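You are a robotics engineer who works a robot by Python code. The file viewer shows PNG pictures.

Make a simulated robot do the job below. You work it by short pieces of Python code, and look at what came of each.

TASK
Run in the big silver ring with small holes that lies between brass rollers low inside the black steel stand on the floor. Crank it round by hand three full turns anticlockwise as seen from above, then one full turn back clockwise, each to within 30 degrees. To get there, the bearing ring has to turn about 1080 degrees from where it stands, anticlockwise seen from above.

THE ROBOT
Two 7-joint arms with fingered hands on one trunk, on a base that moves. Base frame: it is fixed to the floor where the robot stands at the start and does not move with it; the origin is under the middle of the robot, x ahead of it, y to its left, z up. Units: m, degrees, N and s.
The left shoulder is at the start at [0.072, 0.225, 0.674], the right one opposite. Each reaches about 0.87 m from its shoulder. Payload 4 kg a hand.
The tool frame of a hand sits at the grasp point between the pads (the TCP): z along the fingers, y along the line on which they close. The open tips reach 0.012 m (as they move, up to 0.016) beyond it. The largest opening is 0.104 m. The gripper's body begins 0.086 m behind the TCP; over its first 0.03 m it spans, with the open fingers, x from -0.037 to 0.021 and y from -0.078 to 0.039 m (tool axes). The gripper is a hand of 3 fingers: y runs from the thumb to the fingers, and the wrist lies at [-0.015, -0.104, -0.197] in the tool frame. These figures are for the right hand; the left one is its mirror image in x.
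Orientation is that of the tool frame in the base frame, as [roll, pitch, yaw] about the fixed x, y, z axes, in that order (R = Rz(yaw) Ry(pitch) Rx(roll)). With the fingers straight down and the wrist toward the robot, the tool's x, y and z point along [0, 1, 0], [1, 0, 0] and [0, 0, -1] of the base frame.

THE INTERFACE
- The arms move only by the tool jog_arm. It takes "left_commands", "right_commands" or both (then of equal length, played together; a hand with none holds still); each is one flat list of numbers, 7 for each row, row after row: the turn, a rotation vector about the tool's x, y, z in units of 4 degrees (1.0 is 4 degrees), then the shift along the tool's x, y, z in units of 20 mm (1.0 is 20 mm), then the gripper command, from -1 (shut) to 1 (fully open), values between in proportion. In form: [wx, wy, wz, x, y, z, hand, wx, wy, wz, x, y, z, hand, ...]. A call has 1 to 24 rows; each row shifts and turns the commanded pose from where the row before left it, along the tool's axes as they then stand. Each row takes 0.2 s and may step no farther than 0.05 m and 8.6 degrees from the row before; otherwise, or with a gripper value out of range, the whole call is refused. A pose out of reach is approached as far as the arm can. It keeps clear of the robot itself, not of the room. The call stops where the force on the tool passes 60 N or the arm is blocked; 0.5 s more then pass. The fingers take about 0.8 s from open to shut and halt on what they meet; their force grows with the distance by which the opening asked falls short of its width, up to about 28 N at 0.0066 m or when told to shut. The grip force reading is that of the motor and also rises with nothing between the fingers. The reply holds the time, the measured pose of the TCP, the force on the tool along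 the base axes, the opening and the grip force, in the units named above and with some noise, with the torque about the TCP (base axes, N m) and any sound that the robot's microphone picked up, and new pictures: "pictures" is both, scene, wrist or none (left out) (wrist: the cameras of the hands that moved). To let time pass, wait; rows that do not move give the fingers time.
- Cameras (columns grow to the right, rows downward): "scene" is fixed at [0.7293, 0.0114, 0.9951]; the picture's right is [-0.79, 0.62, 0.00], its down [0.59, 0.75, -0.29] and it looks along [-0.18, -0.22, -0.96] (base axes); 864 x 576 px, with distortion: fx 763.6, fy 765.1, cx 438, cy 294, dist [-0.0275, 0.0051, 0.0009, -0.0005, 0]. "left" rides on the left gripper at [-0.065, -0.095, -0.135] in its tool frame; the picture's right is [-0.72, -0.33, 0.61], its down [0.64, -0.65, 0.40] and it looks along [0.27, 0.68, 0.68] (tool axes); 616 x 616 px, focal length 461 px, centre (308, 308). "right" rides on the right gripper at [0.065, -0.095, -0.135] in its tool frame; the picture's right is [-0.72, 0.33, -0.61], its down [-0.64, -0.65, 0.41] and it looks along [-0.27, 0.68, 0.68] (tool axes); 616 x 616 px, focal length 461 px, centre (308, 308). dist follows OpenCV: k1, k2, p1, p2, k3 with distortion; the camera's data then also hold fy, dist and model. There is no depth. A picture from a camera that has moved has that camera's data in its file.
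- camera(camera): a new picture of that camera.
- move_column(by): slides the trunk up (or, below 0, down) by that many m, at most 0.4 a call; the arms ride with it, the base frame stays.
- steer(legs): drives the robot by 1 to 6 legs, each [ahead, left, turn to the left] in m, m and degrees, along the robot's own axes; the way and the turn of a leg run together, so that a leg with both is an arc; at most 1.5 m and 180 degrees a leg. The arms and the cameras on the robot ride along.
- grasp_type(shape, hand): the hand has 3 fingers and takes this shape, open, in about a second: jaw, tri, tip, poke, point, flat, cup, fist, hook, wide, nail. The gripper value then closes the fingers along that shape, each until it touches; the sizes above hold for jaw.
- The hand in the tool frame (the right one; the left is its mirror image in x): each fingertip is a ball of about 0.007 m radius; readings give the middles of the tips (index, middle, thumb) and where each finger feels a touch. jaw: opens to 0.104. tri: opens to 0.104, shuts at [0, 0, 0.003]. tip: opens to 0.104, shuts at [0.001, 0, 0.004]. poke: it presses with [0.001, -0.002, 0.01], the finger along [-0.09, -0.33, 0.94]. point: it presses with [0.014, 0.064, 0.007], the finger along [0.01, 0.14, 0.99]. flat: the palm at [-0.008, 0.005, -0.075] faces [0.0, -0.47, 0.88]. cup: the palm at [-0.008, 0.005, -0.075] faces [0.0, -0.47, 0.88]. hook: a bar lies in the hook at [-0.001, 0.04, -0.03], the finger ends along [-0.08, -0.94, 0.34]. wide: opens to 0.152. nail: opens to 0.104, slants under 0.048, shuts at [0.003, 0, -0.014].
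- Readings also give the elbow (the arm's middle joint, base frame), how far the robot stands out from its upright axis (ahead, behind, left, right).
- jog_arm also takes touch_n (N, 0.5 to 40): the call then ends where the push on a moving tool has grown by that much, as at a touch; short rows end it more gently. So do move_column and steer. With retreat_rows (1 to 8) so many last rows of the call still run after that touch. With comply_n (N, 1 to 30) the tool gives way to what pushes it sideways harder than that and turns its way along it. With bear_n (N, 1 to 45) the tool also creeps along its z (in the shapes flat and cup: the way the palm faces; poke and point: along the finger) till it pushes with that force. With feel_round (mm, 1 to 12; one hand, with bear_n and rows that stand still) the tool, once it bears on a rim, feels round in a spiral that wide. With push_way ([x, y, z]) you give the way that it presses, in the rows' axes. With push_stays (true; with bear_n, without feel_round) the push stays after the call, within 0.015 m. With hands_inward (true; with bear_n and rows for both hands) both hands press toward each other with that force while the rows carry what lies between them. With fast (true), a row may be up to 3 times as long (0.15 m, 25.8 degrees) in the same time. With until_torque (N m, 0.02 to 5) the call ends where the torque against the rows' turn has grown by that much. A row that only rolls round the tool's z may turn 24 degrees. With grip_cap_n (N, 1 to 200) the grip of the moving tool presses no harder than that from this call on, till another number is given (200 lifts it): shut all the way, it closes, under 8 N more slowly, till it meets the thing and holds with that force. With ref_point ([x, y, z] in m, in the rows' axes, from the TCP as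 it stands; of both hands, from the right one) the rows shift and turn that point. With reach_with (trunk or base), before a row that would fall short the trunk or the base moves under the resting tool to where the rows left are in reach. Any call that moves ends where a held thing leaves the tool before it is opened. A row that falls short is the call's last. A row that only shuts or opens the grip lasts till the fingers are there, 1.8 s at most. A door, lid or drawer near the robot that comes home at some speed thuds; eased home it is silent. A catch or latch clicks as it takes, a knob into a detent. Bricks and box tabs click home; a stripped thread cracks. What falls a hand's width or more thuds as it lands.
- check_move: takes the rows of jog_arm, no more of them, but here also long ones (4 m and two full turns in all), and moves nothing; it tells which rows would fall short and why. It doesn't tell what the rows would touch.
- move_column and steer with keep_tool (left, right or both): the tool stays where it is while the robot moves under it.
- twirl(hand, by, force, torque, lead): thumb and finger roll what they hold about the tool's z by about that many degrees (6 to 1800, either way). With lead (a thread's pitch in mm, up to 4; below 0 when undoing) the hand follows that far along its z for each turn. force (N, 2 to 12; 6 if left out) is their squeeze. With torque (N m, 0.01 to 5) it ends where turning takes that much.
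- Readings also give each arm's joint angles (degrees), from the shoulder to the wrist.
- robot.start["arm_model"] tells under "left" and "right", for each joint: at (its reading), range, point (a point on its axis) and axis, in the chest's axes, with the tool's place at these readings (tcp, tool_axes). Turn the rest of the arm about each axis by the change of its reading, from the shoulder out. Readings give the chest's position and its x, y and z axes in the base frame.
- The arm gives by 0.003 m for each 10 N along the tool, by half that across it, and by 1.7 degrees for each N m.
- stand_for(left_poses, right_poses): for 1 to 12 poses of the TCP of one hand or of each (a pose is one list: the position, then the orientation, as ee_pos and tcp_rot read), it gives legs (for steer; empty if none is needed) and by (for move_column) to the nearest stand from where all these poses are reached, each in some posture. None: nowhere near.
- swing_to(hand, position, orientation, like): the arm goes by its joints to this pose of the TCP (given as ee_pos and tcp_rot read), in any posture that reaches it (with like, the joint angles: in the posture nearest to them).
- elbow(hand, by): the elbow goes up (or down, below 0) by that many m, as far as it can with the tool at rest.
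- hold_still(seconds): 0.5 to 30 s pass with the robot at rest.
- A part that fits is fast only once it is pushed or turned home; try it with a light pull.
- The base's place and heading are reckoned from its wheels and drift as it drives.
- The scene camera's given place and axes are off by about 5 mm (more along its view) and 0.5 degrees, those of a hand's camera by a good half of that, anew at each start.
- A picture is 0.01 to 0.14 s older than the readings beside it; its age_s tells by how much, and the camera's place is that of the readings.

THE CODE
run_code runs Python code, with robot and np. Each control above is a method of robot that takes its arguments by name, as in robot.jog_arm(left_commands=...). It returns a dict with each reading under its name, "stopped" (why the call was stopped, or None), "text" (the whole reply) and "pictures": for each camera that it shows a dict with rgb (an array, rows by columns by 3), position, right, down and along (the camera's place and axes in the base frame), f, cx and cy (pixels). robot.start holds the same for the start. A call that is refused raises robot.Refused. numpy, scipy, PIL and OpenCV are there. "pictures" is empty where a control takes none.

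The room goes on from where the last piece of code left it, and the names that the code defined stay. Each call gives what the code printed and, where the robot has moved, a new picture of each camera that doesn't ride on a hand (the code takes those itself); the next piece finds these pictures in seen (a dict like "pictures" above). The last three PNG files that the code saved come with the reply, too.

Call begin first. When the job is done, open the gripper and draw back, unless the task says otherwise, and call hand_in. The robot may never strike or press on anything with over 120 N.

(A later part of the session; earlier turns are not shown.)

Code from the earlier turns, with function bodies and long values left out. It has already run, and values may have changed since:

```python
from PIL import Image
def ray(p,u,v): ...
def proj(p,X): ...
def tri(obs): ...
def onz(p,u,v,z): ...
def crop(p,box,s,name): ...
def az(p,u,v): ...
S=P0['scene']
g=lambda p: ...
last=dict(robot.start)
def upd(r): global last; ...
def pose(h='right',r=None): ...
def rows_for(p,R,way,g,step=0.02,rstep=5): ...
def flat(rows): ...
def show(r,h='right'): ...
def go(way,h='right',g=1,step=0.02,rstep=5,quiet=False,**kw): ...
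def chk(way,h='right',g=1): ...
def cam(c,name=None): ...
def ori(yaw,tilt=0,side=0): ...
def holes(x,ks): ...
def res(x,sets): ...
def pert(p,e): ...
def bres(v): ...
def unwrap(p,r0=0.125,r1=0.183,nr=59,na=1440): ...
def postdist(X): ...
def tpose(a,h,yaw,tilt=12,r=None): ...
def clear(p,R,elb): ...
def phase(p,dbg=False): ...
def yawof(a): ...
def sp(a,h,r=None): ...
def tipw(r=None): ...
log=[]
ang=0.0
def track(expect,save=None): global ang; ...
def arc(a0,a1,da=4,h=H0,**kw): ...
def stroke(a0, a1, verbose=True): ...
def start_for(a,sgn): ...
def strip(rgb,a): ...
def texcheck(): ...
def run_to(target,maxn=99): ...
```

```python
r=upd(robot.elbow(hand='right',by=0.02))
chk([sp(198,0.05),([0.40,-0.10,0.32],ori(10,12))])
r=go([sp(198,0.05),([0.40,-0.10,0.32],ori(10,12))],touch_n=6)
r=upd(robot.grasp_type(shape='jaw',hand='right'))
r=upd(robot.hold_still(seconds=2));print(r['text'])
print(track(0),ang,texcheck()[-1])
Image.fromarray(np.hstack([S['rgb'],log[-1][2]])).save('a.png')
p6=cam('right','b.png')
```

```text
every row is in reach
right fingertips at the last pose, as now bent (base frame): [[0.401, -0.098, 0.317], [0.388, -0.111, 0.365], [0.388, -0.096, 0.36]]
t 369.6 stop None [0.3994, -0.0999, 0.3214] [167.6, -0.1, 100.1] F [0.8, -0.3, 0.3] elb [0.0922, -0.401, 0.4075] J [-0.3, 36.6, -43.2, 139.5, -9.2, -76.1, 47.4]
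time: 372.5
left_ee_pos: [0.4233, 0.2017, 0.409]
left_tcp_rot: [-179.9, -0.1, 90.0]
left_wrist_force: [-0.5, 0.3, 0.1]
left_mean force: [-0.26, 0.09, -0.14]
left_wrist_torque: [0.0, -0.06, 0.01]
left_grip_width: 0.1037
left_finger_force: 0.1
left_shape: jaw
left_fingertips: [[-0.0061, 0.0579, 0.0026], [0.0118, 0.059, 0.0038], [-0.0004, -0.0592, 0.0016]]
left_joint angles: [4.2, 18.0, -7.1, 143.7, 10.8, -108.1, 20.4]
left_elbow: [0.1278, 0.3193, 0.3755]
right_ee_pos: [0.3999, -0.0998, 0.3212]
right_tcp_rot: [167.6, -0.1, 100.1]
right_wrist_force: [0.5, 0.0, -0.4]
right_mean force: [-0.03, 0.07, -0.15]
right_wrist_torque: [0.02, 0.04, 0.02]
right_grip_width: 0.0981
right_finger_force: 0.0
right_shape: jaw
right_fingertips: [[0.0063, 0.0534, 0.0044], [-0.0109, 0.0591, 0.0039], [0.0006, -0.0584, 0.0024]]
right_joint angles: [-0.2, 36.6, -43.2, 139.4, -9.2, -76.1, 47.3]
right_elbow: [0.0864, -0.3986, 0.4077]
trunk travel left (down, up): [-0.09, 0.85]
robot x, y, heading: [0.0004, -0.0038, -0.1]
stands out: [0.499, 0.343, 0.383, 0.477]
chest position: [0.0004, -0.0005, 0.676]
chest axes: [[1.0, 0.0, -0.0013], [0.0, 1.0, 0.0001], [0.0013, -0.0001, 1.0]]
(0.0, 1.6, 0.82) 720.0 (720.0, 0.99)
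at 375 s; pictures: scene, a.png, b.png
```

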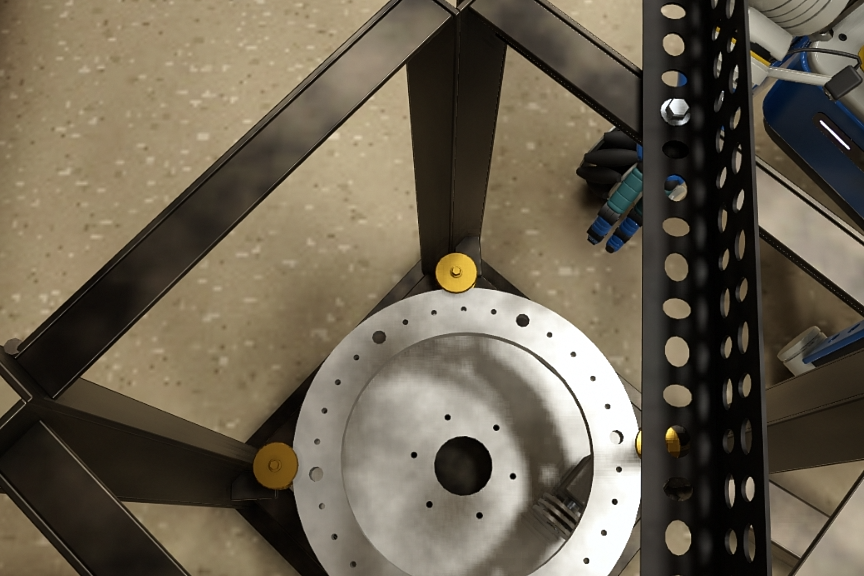

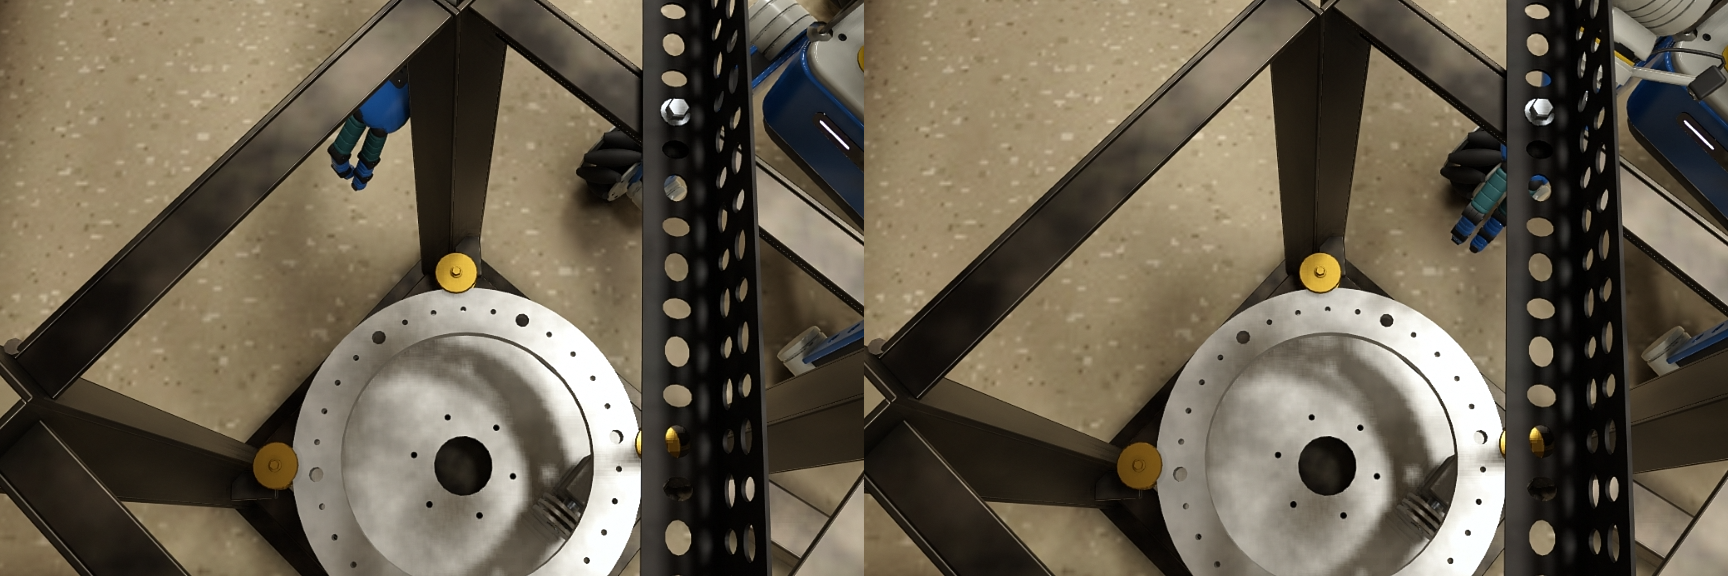

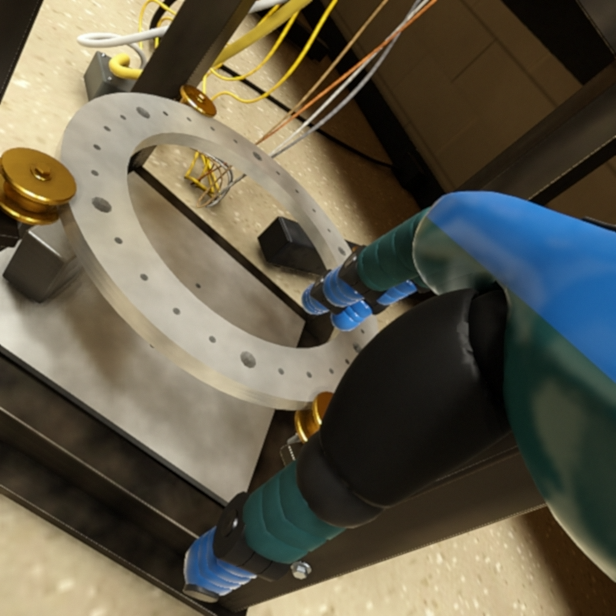

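Request:
hand_in()

```text
Handed in.
```

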